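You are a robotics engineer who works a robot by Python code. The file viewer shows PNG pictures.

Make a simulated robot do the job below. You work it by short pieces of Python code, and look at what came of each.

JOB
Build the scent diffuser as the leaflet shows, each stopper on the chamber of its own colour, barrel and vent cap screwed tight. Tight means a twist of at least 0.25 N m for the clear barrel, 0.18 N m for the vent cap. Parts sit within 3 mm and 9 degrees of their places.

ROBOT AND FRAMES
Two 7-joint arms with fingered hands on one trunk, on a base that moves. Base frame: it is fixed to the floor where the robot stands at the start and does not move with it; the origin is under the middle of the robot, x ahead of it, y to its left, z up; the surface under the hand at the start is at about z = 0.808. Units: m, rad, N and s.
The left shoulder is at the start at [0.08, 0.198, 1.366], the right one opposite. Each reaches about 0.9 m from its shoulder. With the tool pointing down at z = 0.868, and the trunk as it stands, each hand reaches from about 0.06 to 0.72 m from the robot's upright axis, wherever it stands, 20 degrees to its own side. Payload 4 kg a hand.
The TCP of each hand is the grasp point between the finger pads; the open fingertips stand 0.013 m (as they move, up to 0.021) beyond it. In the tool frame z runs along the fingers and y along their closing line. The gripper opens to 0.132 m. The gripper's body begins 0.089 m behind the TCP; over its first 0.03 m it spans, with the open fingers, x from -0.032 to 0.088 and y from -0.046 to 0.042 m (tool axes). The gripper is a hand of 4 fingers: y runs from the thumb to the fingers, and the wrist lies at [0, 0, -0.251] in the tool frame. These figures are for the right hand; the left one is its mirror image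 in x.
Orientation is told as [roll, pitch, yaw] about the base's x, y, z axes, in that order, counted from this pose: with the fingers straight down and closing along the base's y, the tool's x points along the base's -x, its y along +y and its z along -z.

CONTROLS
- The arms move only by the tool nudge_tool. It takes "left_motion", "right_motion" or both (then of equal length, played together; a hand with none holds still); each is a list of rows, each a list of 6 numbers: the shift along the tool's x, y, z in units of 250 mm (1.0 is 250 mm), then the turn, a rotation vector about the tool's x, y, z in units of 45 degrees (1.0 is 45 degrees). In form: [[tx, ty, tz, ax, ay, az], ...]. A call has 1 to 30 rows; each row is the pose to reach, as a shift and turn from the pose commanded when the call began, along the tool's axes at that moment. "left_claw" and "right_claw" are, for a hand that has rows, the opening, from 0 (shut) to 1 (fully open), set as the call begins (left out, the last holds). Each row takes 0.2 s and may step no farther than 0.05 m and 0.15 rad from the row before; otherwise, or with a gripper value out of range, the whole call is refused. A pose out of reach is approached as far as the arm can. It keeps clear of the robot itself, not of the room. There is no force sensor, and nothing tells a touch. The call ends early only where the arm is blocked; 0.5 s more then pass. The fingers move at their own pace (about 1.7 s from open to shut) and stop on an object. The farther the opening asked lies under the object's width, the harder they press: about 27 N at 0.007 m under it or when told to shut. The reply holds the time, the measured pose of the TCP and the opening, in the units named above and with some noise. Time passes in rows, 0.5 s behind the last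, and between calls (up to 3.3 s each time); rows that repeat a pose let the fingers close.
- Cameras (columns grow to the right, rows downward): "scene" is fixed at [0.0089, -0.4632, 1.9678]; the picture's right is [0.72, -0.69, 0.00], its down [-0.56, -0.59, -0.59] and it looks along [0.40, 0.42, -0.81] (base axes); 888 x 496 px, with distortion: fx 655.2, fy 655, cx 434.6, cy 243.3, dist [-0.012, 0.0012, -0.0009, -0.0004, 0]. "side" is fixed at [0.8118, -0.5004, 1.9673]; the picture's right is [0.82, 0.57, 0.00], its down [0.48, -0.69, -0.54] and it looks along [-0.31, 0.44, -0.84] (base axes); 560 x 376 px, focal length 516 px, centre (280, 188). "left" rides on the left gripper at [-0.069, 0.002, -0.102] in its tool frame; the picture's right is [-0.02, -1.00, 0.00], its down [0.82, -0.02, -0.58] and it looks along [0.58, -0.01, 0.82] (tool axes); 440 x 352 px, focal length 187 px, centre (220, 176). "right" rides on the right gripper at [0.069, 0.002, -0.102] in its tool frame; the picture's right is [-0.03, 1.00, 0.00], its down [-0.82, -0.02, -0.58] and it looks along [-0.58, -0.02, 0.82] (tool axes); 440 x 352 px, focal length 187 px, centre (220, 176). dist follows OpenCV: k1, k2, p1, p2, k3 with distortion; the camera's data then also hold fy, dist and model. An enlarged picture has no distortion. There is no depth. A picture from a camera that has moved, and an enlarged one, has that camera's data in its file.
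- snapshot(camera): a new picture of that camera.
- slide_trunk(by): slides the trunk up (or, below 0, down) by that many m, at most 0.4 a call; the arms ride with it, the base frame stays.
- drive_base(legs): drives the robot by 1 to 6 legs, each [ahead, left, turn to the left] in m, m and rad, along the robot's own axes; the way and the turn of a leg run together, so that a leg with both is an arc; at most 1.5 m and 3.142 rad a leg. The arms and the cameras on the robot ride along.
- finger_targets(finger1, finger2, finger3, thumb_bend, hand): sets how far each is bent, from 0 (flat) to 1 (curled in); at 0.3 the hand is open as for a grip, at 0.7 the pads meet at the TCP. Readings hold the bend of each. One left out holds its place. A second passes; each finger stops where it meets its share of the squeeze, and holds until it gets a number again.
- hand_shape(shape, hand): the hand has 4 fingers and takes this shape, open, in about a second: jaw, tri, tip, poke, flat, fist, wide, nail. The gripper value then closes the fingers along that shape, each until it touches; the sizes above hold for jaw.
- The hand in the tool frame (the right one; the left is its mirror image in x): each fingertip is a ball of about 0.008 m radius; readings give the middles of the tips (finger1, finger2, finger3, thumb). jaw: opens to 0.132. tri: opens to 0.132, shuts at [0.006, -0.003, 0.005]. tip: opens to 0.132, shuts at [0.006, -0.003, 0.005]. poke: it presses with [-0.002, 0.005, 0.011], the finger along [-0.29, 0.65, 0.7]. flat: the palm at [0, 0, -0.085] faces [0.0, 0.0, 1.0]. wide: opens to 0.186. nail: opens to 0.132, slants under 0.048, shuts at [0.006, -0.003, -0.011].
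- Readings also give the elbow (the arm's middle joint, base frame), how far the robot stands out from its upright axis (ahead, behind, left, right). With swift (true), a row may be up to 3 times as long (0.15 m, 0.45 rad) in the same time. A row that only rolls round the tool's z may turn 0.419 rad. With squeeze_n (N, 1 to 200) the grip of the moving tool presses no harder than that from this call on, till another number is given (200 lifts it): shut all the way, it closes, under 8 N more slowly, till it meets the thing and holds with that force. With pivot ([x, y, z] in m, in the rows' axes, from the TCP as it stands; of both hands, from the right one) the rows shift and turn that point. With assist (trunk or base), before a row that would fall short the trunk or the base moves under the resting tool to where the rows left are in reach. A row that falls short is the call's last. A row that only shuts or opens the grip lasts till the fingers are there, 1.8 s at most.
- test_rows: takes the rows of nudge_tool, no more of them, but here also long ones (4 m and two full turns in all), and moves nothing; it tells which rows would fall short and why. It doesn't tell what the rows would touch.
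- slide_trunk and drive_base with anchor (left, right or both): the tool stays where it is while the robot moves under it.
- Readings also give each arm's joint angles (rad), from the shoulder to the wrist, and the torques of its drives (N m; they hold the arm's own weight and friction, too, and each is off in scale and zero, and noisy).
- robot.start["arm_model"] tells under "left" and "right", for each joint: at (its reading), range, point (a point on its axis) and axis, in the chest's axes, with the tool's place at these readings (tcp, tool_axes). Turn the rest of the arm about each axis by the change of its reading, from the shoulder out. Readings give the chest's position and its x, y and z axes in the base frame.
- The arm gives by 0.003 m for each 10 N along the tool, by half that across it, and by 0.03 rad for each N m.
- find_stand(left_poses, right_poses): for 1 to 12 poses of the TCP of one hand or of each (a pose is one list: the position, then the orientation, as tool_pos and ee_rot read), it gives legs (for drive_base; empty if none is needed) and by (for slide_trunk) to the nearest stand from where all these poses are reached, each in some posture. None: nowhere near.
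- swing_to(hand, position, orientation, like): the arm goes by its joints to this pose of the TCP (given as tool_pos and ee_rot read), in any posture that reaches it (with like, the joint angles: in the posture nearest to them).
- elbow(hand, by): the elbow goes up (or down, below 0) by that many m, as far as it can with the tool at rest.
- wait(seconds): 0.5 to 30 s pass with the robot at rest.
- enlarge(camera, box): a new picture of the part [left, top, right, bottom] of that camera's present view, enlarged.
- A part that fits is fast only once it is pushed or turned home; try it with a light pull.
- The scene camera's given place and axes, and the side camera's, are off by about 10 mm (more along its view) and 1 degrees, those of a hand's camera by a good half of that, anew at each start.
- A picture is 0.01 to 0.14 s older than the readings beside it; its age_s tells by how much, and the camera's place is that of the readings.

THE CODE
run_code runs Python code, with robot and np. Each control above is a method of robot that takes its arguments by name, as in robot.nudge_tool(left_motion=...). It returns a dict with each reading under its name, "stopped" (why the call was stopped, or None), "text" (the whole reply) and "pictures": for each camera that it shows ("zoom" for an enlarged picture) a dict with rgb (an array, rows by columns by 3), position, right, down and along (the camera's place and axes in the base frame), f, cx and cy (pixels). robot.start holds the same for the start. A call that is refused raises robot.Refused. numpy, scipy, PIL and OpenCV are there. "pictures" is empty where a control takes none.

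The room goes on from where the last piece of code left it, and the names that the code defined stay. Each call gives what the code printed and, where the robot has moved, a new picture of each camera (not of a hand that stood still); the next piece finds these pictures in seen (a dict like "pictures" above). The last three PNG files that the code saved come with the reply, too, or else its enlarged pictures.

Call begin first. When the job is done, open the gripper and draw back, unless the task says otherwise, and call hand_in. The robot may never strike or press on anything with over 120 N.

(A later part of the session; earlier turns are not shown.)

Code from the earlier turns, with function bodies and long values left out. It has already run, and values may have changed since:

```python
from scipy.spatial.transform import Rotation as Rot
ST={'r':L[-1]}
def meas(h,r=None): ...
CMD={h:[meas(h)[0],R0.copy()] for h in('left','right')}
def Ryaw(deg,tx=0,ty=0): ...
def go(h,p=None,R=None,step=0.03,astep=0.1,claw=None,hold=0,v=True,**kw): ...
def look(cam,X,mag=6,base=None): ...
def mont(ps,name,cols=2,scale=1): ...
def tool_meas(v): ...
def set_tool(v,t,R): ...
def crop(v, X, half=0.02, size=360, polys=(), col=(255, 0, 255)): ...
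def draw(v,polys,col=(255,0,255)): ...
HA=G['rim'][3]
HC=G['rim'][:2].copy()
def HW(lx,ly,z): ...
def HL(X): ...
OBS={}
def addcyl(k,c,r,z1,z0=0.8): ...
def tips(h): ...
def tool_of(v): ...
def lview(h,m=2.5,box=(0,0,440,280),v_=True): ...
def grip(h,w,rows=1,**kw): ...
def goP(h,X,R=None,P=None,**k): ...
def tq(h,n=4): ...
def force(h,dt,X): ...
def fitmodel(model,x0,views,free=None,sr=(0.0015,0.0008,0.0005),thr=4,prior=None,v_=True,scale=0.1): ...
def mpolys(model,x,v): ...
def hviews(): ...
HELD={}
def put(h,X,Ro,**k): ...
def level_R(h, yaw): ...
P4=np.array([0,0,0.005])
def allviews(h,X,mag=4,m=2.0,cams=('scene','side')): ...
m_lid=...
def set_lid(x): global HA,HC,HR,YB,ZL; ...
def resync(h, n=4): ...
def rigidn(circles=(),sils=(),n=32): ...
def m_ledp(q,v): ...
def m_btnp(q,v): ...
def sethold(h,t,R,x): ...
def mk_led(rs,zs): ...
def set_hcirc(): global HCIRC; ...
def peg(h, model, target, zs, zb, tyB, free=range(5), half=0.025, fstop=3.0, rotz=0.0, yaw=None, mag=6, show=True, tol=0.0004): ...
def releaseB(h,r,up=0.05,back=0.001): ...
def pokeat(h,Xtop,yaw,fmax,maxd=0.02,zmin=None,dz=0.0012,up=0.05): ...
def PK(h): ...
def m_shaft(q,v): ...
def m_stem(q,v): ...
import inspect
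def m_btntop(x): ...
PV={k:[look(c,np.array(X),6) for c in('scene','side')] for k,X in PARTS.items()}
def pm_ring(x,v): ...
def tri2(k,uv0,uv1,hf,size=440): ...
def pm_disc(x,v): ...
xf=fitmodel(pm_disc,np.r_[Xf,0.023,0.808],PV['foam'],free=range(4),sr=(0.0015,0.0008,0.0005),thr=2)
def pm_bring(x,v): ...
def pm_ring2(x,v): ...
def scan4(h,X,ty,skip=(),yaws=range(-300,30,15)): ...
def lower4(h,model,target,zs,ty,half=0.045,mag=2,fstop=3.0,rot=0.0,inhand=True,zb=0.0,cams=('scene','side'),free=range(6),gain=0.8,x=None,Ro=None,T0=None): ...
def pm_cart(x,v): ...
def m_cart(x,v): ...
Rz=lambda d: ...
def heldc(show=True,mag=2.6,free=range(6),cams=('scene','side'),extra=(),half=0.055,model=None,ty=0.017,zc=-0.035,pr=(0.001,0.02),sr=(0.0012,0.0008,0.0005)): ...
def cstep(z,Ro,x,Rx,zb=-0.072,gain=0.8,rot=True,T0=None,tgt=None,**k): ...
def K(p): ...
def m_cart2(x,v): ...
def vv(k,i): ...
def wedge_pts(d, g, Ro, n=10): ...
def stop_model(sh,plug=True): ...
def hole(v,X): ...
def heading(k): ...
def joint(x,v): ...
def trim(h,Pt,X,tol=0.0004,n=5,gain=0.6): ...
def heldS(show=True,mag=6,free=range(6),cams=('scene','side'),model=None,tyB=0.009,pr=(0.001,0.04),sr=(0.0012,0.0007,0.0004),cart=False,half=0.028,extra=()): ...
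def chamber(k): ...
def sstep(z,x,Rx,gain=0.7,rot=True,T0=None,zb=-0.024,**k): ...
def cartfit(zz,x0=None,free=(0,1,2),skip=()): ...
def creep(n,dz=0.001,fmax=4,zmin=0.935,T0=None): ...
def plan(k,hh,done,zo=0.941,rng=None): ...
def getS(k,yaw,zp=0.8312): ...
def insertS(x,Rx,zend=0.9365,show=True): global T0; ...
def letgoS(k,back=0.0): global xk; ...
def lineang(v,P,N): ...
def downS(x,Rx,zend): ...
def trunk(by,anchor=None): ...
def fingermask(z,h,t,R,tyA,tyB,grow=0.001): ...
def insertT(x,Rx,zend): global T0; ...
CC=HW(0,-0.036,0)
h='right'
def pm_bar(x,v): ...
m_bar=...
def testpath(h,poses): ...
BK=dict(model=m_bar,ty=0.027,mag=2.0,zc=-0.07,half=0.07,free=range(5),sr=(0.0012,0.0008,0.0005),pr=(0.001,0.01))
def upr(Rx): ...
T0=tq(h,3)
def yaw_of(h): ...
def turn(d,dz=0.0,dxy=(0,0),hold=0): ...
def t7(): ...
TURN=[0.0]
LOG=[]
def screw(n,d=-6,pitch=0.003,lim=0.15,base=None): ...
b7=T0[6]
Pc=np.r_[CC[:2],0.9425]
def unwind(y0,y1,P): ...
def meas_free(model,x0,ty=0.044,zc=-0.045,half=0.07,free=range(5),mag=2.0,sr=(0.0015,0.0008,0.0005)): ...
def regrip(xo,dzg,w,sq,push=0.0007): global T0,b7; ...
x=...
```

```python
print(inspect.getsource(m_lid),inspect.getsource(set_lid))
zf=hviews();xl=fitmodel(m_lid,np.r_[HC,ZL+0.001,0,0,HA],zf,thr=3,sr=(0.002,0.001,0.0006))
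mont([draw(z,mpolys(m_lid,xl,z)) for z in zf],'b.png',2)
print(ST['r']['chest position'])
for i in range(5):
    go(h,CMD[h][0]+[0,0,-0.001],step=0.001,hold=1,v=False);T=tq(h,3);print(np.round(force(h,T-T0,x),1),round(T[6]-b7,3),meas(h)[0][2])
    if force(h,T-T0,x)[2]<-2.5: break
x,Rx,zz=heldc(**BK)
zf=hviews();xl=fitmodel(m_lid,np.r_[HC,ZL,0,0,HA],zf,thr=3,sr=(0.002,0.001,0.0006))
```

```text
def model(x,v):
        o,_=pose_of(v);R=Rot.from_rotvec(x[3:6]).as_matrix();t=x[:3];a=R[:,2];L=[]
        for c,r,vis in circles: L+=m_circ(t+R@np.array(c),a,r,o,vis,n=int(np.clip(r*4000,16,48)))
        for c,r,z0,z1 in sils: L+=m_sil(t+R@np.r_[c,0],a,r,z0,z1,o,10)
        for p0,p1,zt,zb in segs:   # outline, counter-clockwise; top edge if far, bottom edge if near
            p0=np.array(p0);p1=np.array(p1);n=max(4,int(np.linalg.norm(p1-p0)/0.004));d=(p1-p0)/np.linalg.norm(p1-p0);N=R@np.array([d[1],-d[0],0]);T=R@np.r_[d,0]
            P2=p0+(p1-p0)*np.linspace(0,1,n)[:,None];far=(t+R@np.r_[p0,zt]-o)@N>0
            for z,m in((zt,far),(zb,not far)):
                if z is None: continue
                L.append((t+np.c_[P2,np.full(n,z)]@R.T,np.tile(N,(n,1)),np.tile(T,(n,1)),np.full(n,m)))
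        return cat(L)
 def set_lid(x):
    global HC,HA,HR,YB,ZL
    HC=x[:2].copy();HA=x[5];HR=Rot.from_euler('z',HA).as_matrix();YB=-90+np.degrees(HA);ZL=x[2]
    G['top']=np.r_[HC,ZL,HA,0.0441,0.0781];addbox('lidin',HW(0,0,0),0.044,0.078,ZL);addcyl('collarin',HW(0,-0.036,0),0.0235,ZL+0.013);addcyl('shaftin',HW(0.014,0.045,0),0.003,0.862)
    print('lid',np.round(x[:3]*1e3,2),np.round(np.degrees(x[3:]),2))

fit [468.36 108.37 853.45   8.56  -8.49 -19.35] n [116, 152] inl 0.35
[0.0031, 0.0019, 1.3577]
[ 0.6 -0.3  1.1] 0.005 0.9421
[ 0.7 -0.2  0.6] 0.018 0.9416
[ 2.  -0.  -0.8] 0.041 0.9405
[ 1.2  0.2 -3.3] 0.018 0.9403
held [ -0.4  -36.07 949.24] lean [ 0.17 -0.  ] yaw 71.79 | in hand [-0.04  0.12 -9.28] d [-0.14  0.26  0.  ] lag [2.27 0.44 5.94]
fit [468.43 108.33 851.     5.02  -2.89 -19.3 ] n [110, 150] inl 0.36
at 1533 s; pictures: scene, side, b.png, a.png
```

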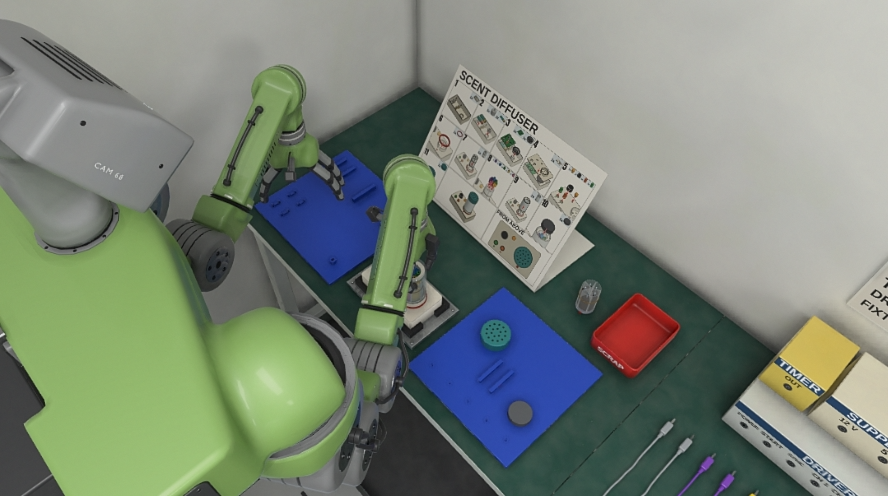

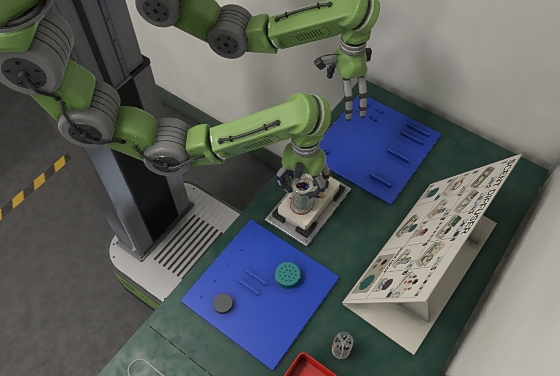

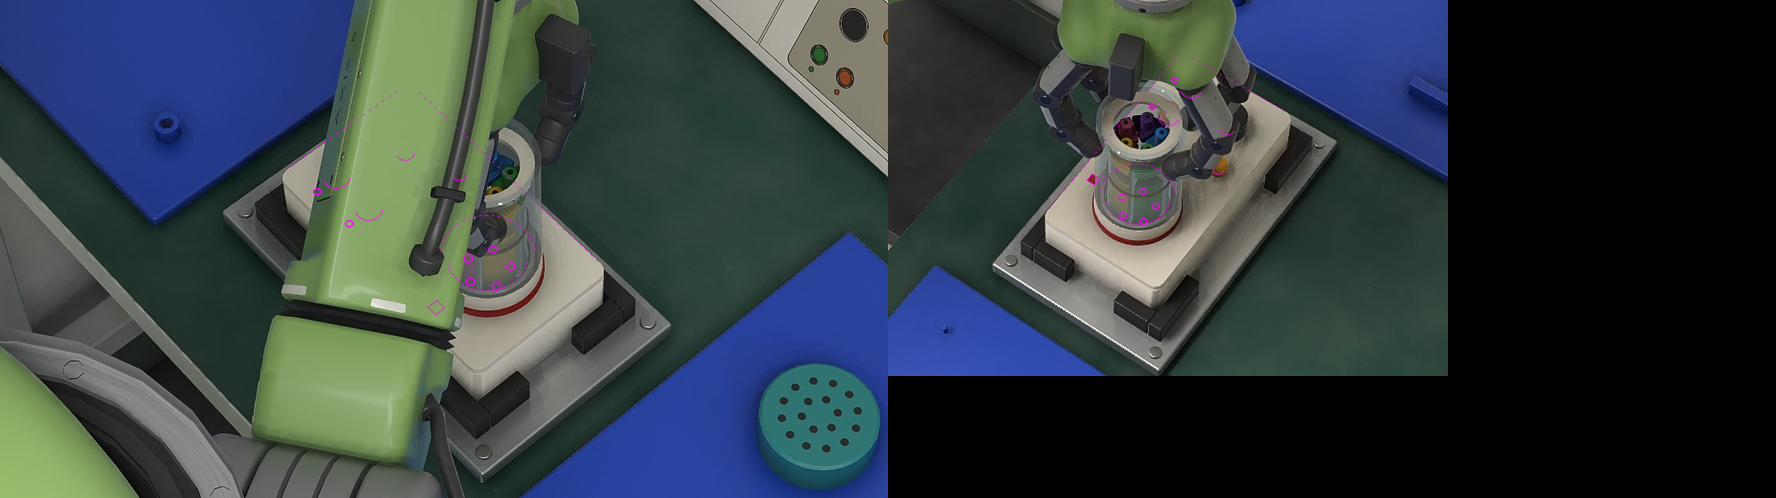

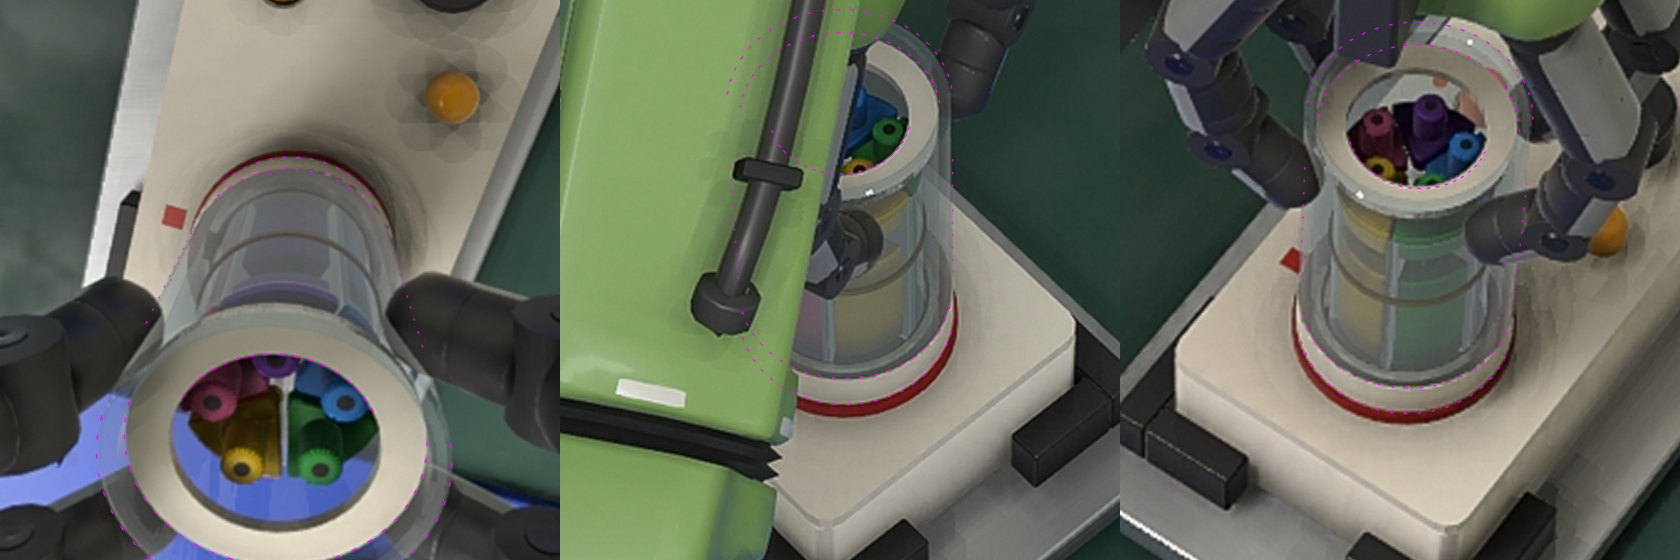

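```python
go(h,CMD[h][0]+[0,0,0.0007],hold=1,v=False)
grip(h,0.072,rows=5)
unwind(-73,160,np.r_[CMD[h][0][:2],CMD[h][0][2]+0.001])
xB2,t,R=meas_free(m_bar,np.r_[0.4677,0.0724,0.9493,0,0,0])
regrip(xB2,-0.014,0.030,20,push=0.002)
def tighten(n,d=-3,lim=0.38,nav=3,pitch=0.003,fz=-3.0):
    out=[]
    for i in range(n):
        if ST['r'][h+'_joint angles'][6]>2.6: print('wrist end');break
        dz=0 if not LOG else float(np.clip((fz-LOG[-1][4])*0.0002,-0.0005,0.0003))
        turn(d,pitch*d/360+dz);TURN[0]+=d;T=tq(h,nav);tt=T[6]-b7;Fz=force(h,T-T0,meas(h)[0]);LOG.append((TURN[0],tt,*Fz))
        out.append('%.0f:%.3f(%.0f,%.0f,%.0f)'%(TURN[0],tt,*Fz))
        if tt>lim: out.append('LIMIT');break
    print(' '.join(out));return out[-1]
LOG=[]
tighten(20,lim=0.2)
```

```text
tips [[18.5, 43.3, 4.6], [-18.0, 43.5, 5.8], [-17.9, -43.3, 5.3], [18.5, -44.0, 5.2]] w 0.0706
right p [0.4677 0.0724 0.9431] err mm [1.8 0.4 7.4] rot err mrad [-6.  0. -4.] w 0.0706 q [-0.61  0.01  1.08  0.76  2.26  2.35 -1.49]
all [468.01  72.76 948.91] [-0.13  0.08] fixed [467.65  72.54 949.31] [-0.04 -0.13] tool lag [ 2.76 -0.07  5.52]
 trim [-0.66  0.81 -1.26]
 trim [ 0.45 -0.09  0.35]
 trim [0.05 0.14 0.29]
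tips [[18.1, 26.2, 4.6], [-18.0, 24.7, 4.3], [-18.0, -25.9, 3.6], [19.3, -25.9, 4.3]] w 0.0398
in hand [-0.21 -0.08 -9.9 ] b7 -0.24375
after grip [ 0.7  0.8 -1.5] -0.006
-603:0.020(-1,-1,-1) -606:0.027(-1,-2,-1) -609:0.057(-1,-1,-2) -612:0.014(0,0,-1) -615:0.037(-0,-0,-2) -618:0.050(-0,-0,-3) -621:0.034(-0,-1,-3) -624:0.054(-0,-0,-3) -627:0.054(-0,-1,-3) -630:0.040(-0,-1,-3) -633:0.037(0,0,-3) -636:0.047(-0,-1,-3) -639:0.024(-0,-1,-3) -642:0.057(1,1,-4) -645:0.050(-1,-0,-3) -648:0.030(-0,-0,-3) -651:0.030(-0,-1,-3) -654:0.040(-0,-1,-3) -657:0.044(0,-1,-3) -660:0.044(-0,-0,-3)
at 1588 s; pictures: scene, right, side, a.png
```

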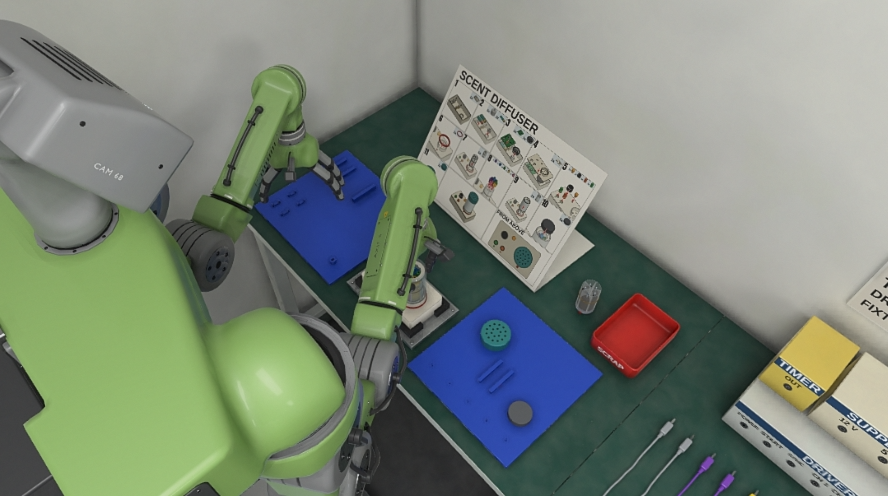

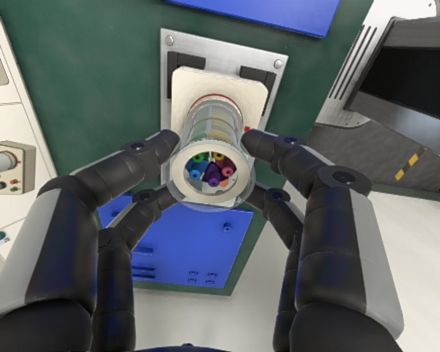

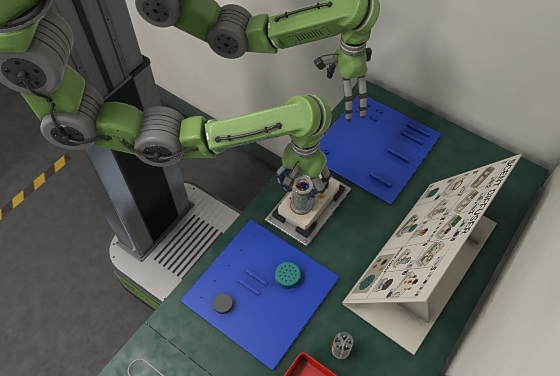

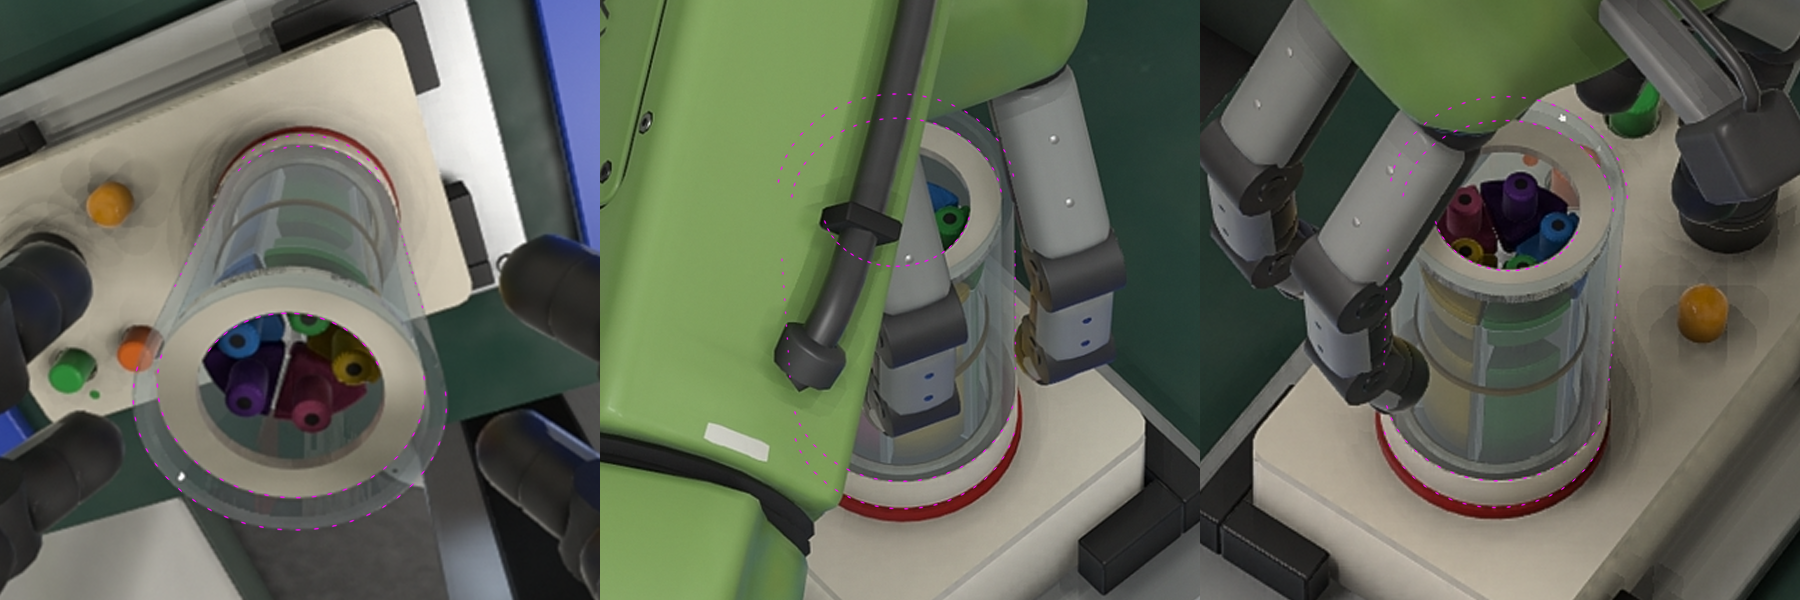

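```python
r_=tighten(30,lim=0.2,nav=2)
x,Rx,zz=heldc(**BK)
```

```text
-663:0.034(-1,-1,-4) -666:0.049(-1,-0,-4) -669:0.064(-1,-1,-3) -672:0.029(-0,-1,-3) -675:0.049(-0,-1,-3) -678:0.024(-0,-1,-3) -681:0.034(-0,-1,-3) -684:0.034(-1,-1,-3) -687:0.049(-1,-1,-4) -690:0.044(-0,-0,-3) -693:0.069(-0,-1,-4) -696:0.044(-1,-1,-2) -699:0.084(-1,-1,-2) -702:0.054(-1,-1,-4) -705:0.119(-1,-1,-4) -708:0.109(-1,-1,-3) -711:0.169(-1,-1,-2) -714:0.179(-2,-2,-2) -717:0.249(-2,-2,-3) LIMIT
held [ -1.26 -36.27 948.43] lean [-0.11 -0.05] yaw -116.33 | in hand [  0.4   -0.05 -11.19] d [0.41 0.07 0.  ] lag [ 2.31 -0.02  6.12]
at 1611 s; pictures: scene, right, side, a.png
```

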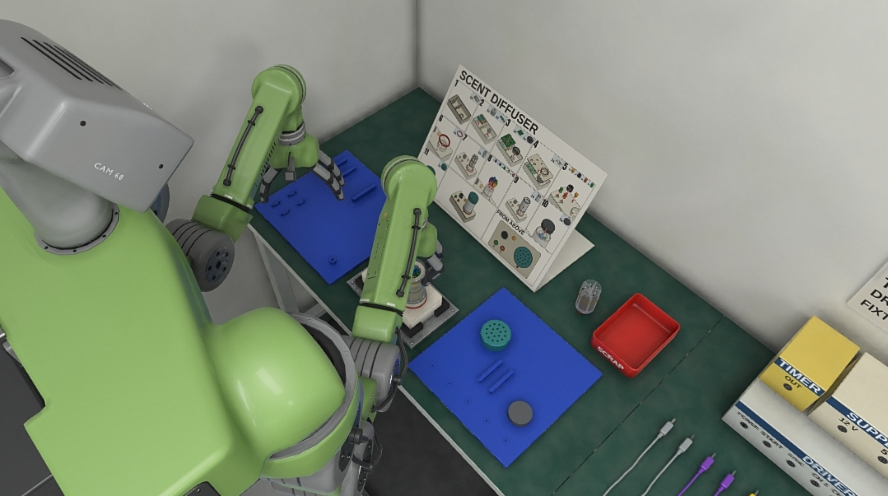

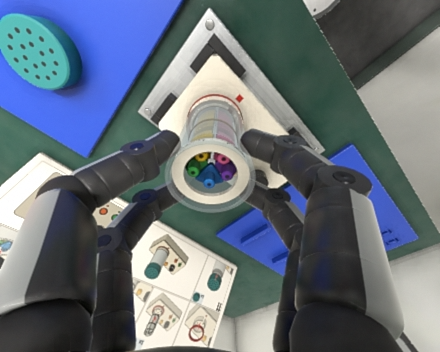

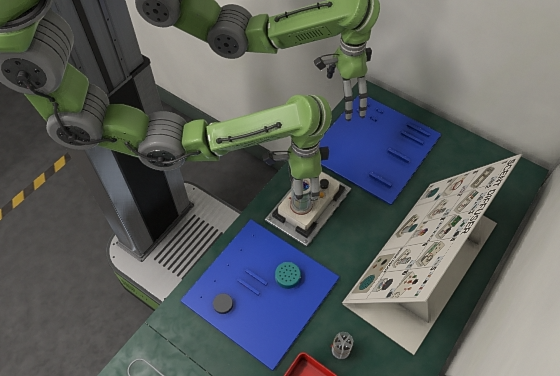

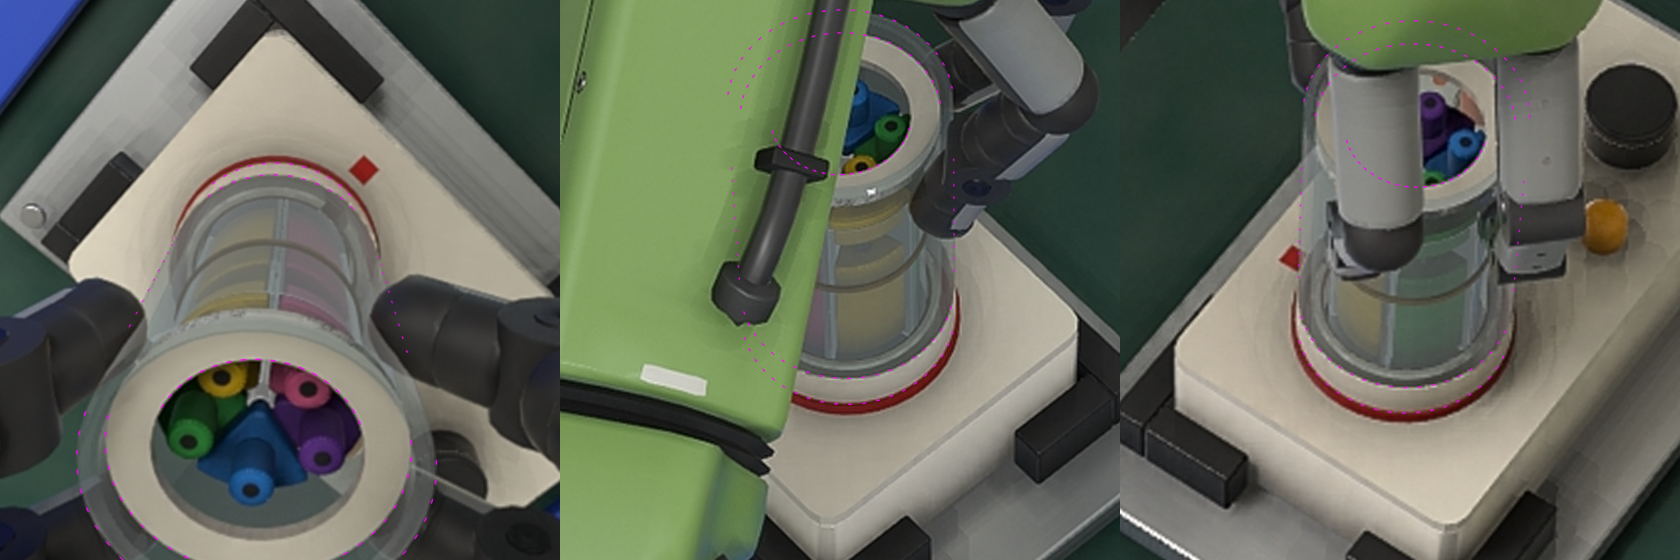

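```python
r_=tighten(12,d=-2,lim=0.40,nav=5)
T=tq(h,10);print('held twist',round(T[6]-b7,3),np.round(tips(h)*1e3,1).tolist())
print(np.round(Rot.from_matrix(meas(h)[1]@CMD[h][1].T).as_rotvec()*1e3,1))
```

```text
-719:0.296(-2,-2,-3) -721:0.334(-2,-2,-3) -723:0.374(-2,-3,-2) -725:0.436(-2,-2,-3) LIMIT
held twist 0.43 [[17.9, 24.7, 4.2], [-18.4, 24.6, 3.8], [-18.5, -25.2, 3.5], [18.1, -25.5, 4.1]]
[-0.2 -1.4  6.1]
at 1626 s; pictures: scene, right, side
```

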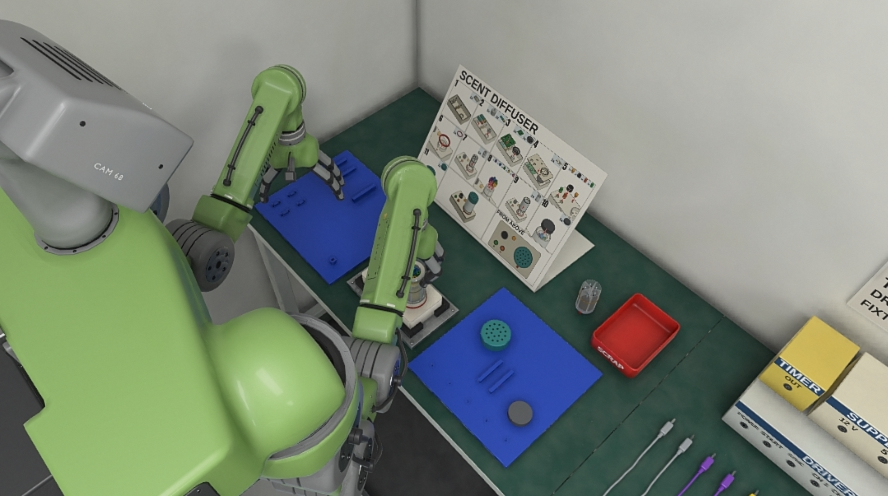

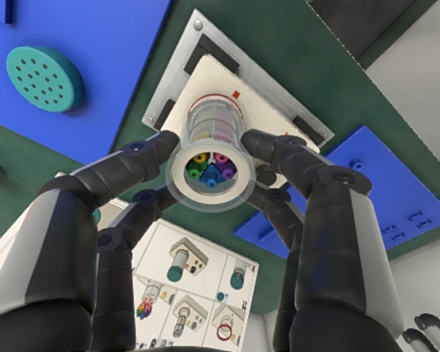

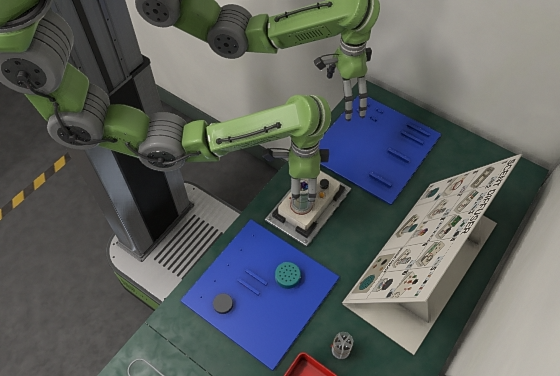

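```python
grip(h,0.072,rows=5)
T=tq(h,8);print('zero after release',round(T[6]-b7,3),np.round(Rot.from_matrix(meas(h)[1]@CMD[h][1].T).as_rotvec()*1e3,1))
go(h,CMD[h][0]+[0,0,0.05],step=0.008,v=False)
go(h,[0.45,-0.10,1.0],v=False)
resync(h)
go(h,[0.33,-0.48,1.0],Ryaw(45),v=False)
m_lid2=None
zf=hviews();xl=fitmodel(m_lid,np.r_[0.4684,0.1083,0.8508,0,0,HA],zf,thr=3,sr=(0.0012,0.0008,0.0005),free=[0,1,5]);set_lid(xl)
zf=[look(c,np.r_[CC[:2],0.90],6) for c in('scene','side')]
xB3=fitmodel(m_bar,np.r_[0.4677,0.0724,0.9485,0,0,0],zf,free=range(5),sr=(0.0012,0.0008,0.0005),thr=2);print(np.round(HL(xB3)*1e3,2))
mont([draw(crop(z,np.r_[CC[:2],0.90],0.065,700),mpolys(m_bar,xB3,z)) for z in zf],'a.png',2)
```

```text
tips [[18.4, 43.7, 5.2], [-19.0, 43.5, 4.7], [-17.7, -43.5, 5.1], [18.1, -45.0, 5.4]] w 0.072
zero after release -0.004 [ 1.1 -1.6 -3.9]
resync [ 1.59  0.92 -0.77] [0.21 0.36 0.49] [-1.1 -0.  -0.4]
wanted [ 0.33 -0.48  1.  ] got [ 0.4061 -0.238   1.0034]
Traceback (most recent call last):
  File "code178", line 6, in <module>
    go(h,[0.33,-0.48,1.0],Ryaw(45),v=False)
    ~~^^^^^^^^^^^^^^^^^^^^^^^^^^^^^^^^^^^^^
  File "code6", line 33, in go
    r=play(h,ps,claw,**kw)
  File "code77", line 24, in play
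    print('wanted',ch[-1][0],'got',p);CMD[h]=list(meas(h));raise Short(h)
                                                           ^^^^^^^^^^^^^^
Short: right
at 1641 s; pictures: scene, right, side
```

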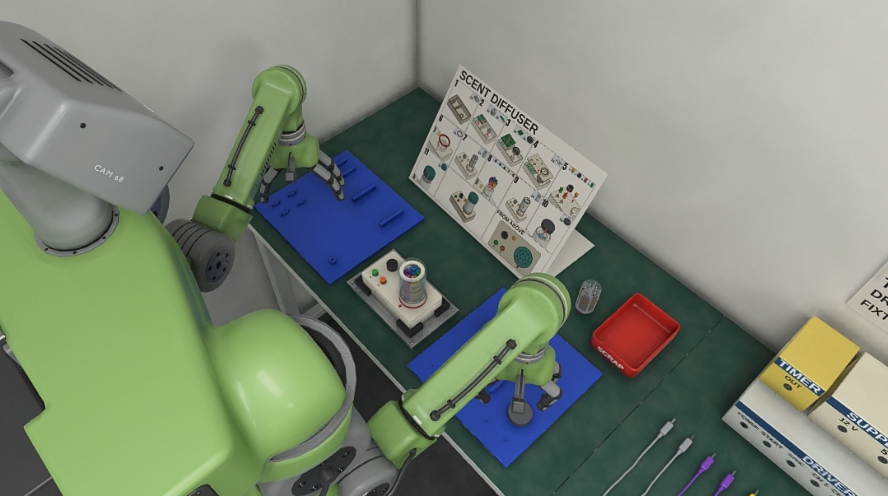

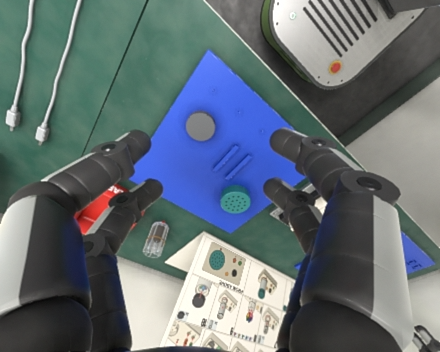

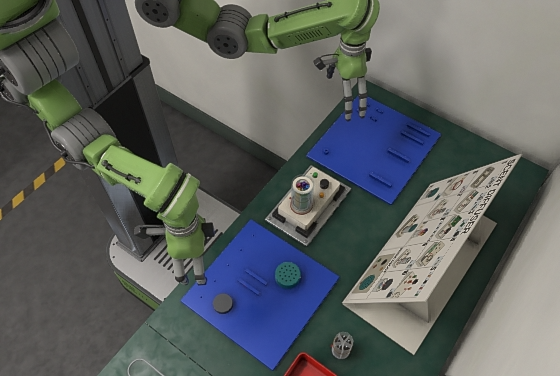

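```python
print(ST['r']['text'][:500]);print(ST['r']['right_joint angles'],ST['r']['stopped'])
zf=hviews();xl=fitmodel(m_lid,np.r_[0.4684,0.1083,0.8508,0,0,HA],zf,thr=3,sr=(0.0012,0.0008,0.0005),free=[0,1,5]);set_lid(xl);CC=HW(0,-0.036,0)
zf=[look(c,np.r_[CC[:2],0.90],6) for c in('scene','side')]
xB3=fitmodel(m_bar,np.r_[0.4677,0.0724,0.9485,0,0,0],zf,free=range(5),sr=(0.0012,0.0008,0.0005),thr=2);print(np.round(HL(xB3)*1e3,2))
mont([draw(crop(z,np.r_[CC[:2],0.90],0.065,700),mpolys(m_bar,xB3,z)) for z in zf],'a.png',2)
```

```text
clock: 1640.5
left_tool_pos: [0.4198, 0.341, 0.9882]
left_ee_rot: [0.001, 0.001, -2.268]
left_grip_width: 0.1303
left_shape: jaw
left_bend: [0.3, 0.3, 0.3, 0.31]
left_fingertips: [[-0.018, 0.0743, 0.0051], [0.0181, 0.0741, 0.0051], [0.0178, -0.0742, 0.0047], [-0.0176, -0.0746, 0.0049]]
left_joint angles: [0.4, -0.482, 1.405, 1.115, 1.216, -2.775, 0.117]
left_joint torques: [0.32, 9.18, 11.7, 3.66, -0.11, 0.0, -0.11]
left_elbow: [0.1554, 0.226, 1.1353]
right_tool_pos: [0.4061, -0.238, 1.0034]
rig
[0.122, -0.731, 1.588, 1.18, 1.941, 2.756, -0.424] None
fit [468.79 108.82 850.8    0.     0.   -23.05] n [177, 166] inl 0.44
lid [468.79 108.82 850.8 ] [ 0.    0.   -1.32]
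fit [467.81  72.91 948.17  -1.32  -0.82   0.  ] n [126, 127] inl 0.71
[ -0.15 -35.92 948.17]
at 1641 s; pictures: a.png
```

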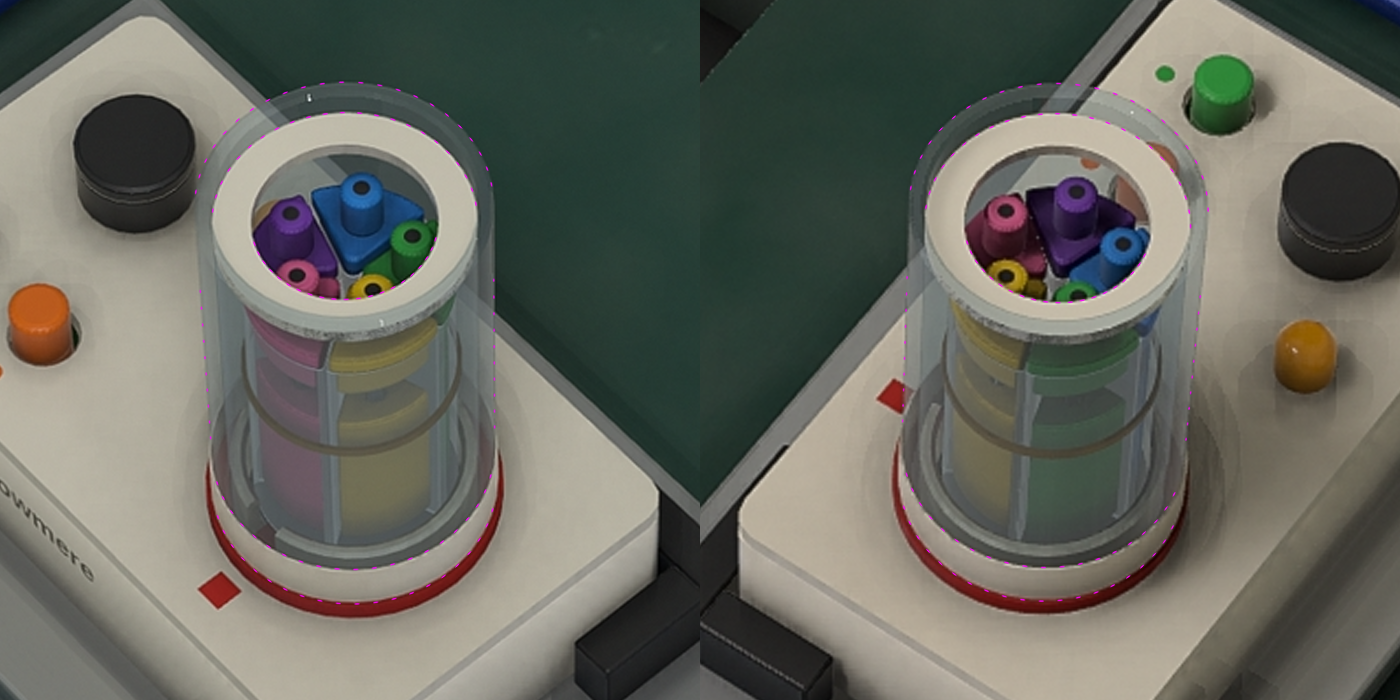

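```python
print(ST['r']['text'][-600:])
addcyl('cartin',CC[:2],0.027,0.9485)
go(h,[0.45,-0.234,0.93],Ryaw(60),claw=0.052/0.132,v=False);resync(h)
m_foam=rigidn([((0,0,0),0.02255,'far'),((0,0,-0.0147),0.02255,'near')],[((0,0),0.0227,-0.0125,-0.002)],48)
xF=np.r_[xf[:3],0,0,0];OBS.pop('foam')
print(scan4(h,np.r_[xf[:2],0.8195],0.034,yaws=range(30,120,15)))
Xp=np.r_[xf[:2],0.8196]
goP(h,Xp+[0,0,0.025],Ryaw(60),P4,step=0.01,hold=1,v=False)
v,t,R=trim(h,P4,Xp+[0,0,0.025],tol=0.0007,n=3,gain=0.8)
z=look(h,xf[:3],3);tool_meas(z);set_tool(z,t,R)
y=fitmodel(pm_disc,xf,PV['foam']+[z],free=range(5),sr=(0.001,0.0005),thr=2)
mont([draw(crop(z,xf[:3]-[0,0,0.005],0.035,600),mpolys(pm_disc,y,z))],'a.png',1)
```

```text
731, 1.588, 1.18, 1.941, 2.756, -0.424]
right_joint torques: [-0.45, 4.31, 9.07, 5.16, -0.11, -0.06, -0.22]
right_elbow: [0.1179, -0.2023, 1.1519]
right hand out of reach, approached as far as the arm can: row 6 (row 6: the arm would meet the robot's body; short by 0.026 m and 0.017 rad)
right joints allow a turn about the tool's z of: [3.491, -0.175]
trunk travel left (down, up): [-0.767, 0.073]
robot x, y, heading: [0.0023, 0.0022, -0.0]
stands out: [0.5, 0.275, 0.414, 0.312]
chest position: [0.0016, 0.0003, 1.357]
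chest axes: [[1.0, 0.0, -0.0012], [0.0, 1.0, -0.0001], [0.0012, 0.0001, 1.0]]
resync [-0.41 -1.37 -1.18] [0.2  0.46 0.39] [-0.2 -1.1 -0.5]
30:2matR 45:2matR 60:2matR 75:2matR 90:2matR 105:2matR
None
 trim [ 0.79  0.68 -0.54]
 trim [-0.6   0.02 -0.02]
fit [ 455.84 -234.36  821.82   22.84  809.44] n [70, 66, 68] inl 0.72
at 1647 s; pictures: scene, right, side, a.png
```

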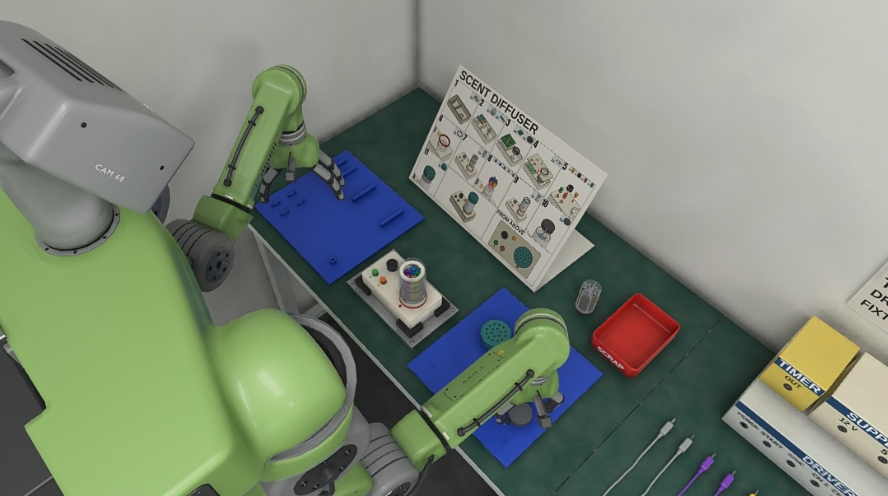

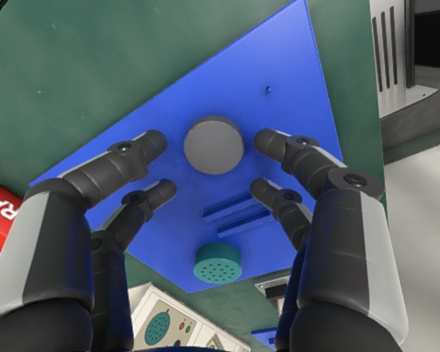

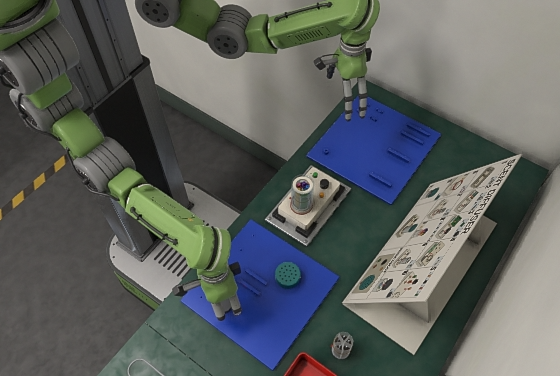

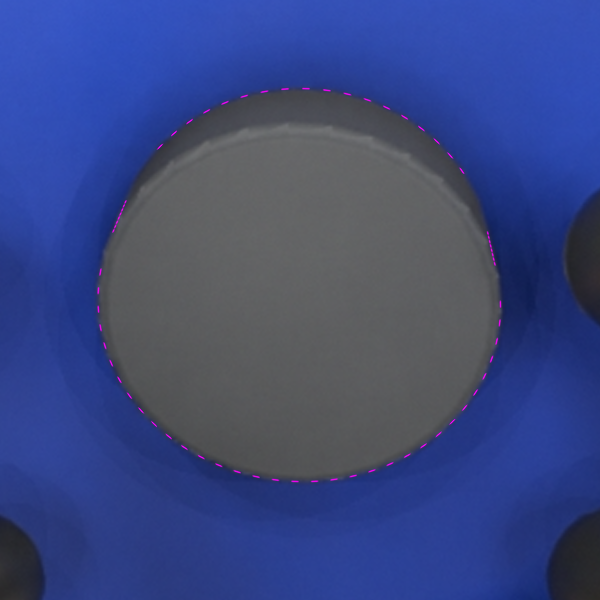

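```python
xF=np.r_[y[:3],0,0,0]
m_foam=rigidn([((0,0,0),0.02284,'far'),((0,0,-0.01238),0.02284,'near')],[((0,0),0.0229,-0.0105,-0.002)],48)
Xp=np.r_[xF[:2],0.8192]
go(h,CMD[h][0]+[0,0,-0.024],step=0.005,hold=1,v=False)
v,t,R=trim(h,P4,Xp,tol=0.0004)
grip(h,0.022,rows=6,squeeze_n=9)
v=lview(h,2,v_=False);t,R=tool_of(v);sethold(h,t,R,xF)
go(h,CMD[h][0]+[0,0,0.02],step=0.003,hold=2,v=False)
FK=dict(model=m_foam,ty=0.022,mag=3.0,zc=-0.007,half=0.045,free=range(5),sr=(0.0012,0.0008,0.0005),pr=(0.001,0.02))
x,Rx,zz=heldc(**FK);print(np.round(tips(h)*1e3,1))
```

```text
trim [-0.33 -0.86 -1.16]
 trim [-0.23 -0.23 -1.19]
 trim [ 0.24 -0.17  0.23]
tips [[17.5, 20.9, 4.9], [-18.1, 20.5, 5.0], [-18.1, -21.8, 4.7], [19.3, -21.4, 5.0]] w 0.03
held [  -4.4  -343.45  843.13] lean [0.6  0.35] yaw 0.03 | in hand [-0.49 -0.36  1.39] d [-0.3   0.63  0.  ] lag [-0.22 -0.28  0.77]
[[ 17.5  20.9   4.9]
 [-18.1  20.5   5. ]
 [-18.1 -21.8   4.7]
 [ 19.3 -21.4   5. ]]
at 1653 s; pictures: scene, right, side, a.png
```

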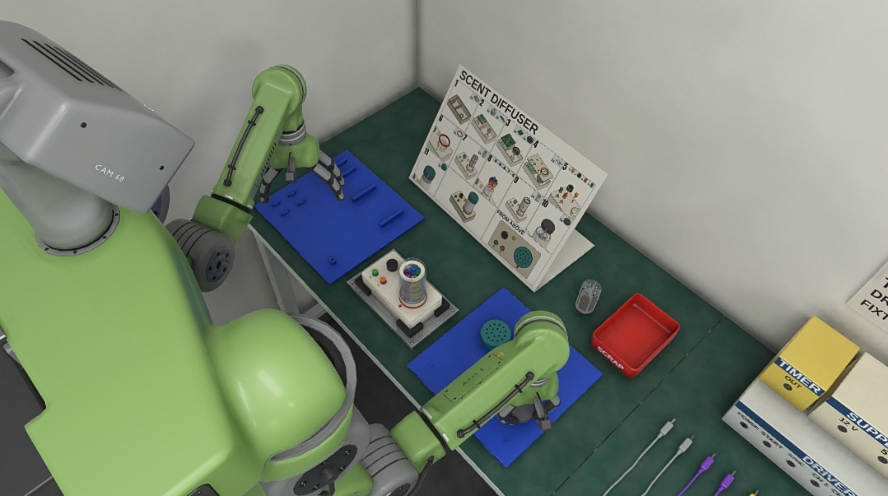

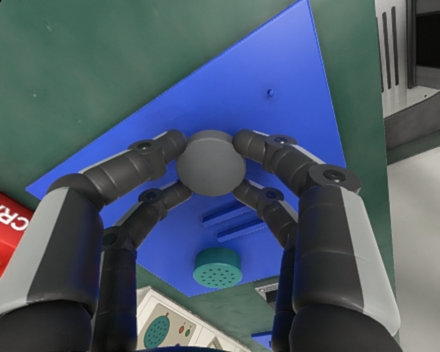

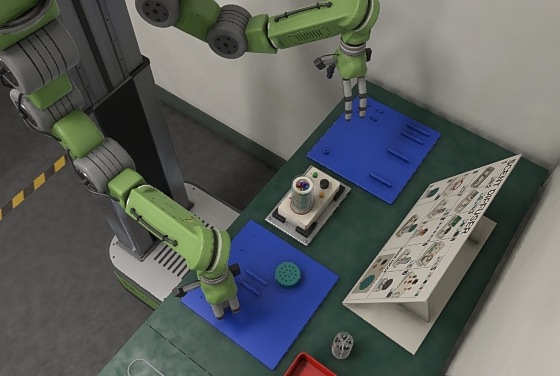

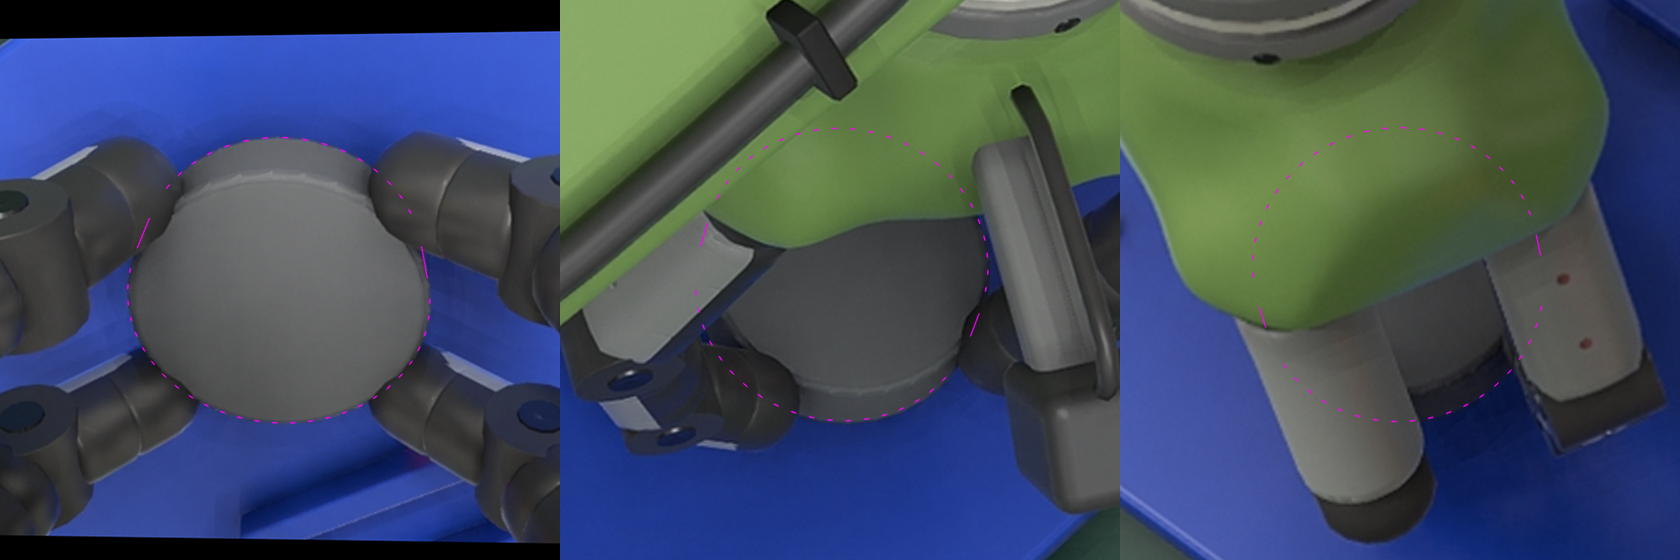

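```python
go(h,CMD[h][0]+[0.02,0.03,0.14],step=0.015,v=False)
TB=xB3[:3].copy()
put(h,np.r_[TB[:2],0.985],level_R(h,100),step=0.02,astep=0.09)
put(h,np.r_[TB[:2],0.972],level_R(h,100),step=0.004,hold=2,v=False)
x,Rx,zz=heldc(**FK)
x,Rx,Fz=cstep(0.966,upr(Rx),x,Rx,zb=-0.0138,tgt=TB,**FK)
FK2=dict(FK,pr=(0.001,0.008))
for i in range(3):
    x,Rx,Fz=cstep(0.964,None,x,Rx,zb=-0.0138,tgt=TB,rot=False,gain=0.7,**FK2)
    if np.linalg.norm((x[:3]-TB)[:2])<0.0004: break
T0=tq(h,3)
```

```text
right p [0.4686 0.0742 0.9871] err mm [1.1 1.9 0.7] rot err mrad [-2. -4. -6.] w 0.0299 q [-0.61  0.02  1.13  0.81  2.12  2.55 -0.58]
held [  0.63 -35.94 973.24] lean [-0.11 -0.7 ] yaw 39.89 | in hand [-0.44 -0.13  1.15] d [0.78 0.15 0.  ] lag [1.   0.05 1.  ]
held [ -0.2  -35.74 965.73] lean [ 0.49 -0.88] yaw 39.86 | in hand [-0.57 -0.15  1.43] d [0.59 0.13 0.  ] lag [0.8  0.11 1.  ]
   z 966.0 end off [-0.17  0.39] F [0. 0. 0.]
held [  0.2  -36.33 963.79] lean [ 0.49 -0.72] yaw 39.88 | in hand [-0.55 -0.16  1.35] d [-0.1  -0.04  0.  ] lag [ 1.06 -0.19  0.71]
   z 964.0 end off [ 0.23 -0.24] F [0. 0. 0.]
held [  0.15 -36.51 963.66] lean [ 0.13 -0.75] yaw 39.86 | in hand [-0.58 -0.16  1.45] d [ 0.05 -0.37  0.  ] lag [ 1.17 -0.57  0.47]
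   z 964.0 end off [ 0.25 -0.41] F [0. 0. 0.]
held [ -0.17 -35.84 963.83] lean [-0.12  0.71] yaw 39.87 | in hand [-1.15 -0.    1.42] d [-1.47 -0.26  0.  ] lag [ 1.3  -0.72  0.27]
   z 964.0 end off [ 0.02 -0.09] F [0. 0. 0.]
at 1665 s; pictures: scene, right, side, a.png
```

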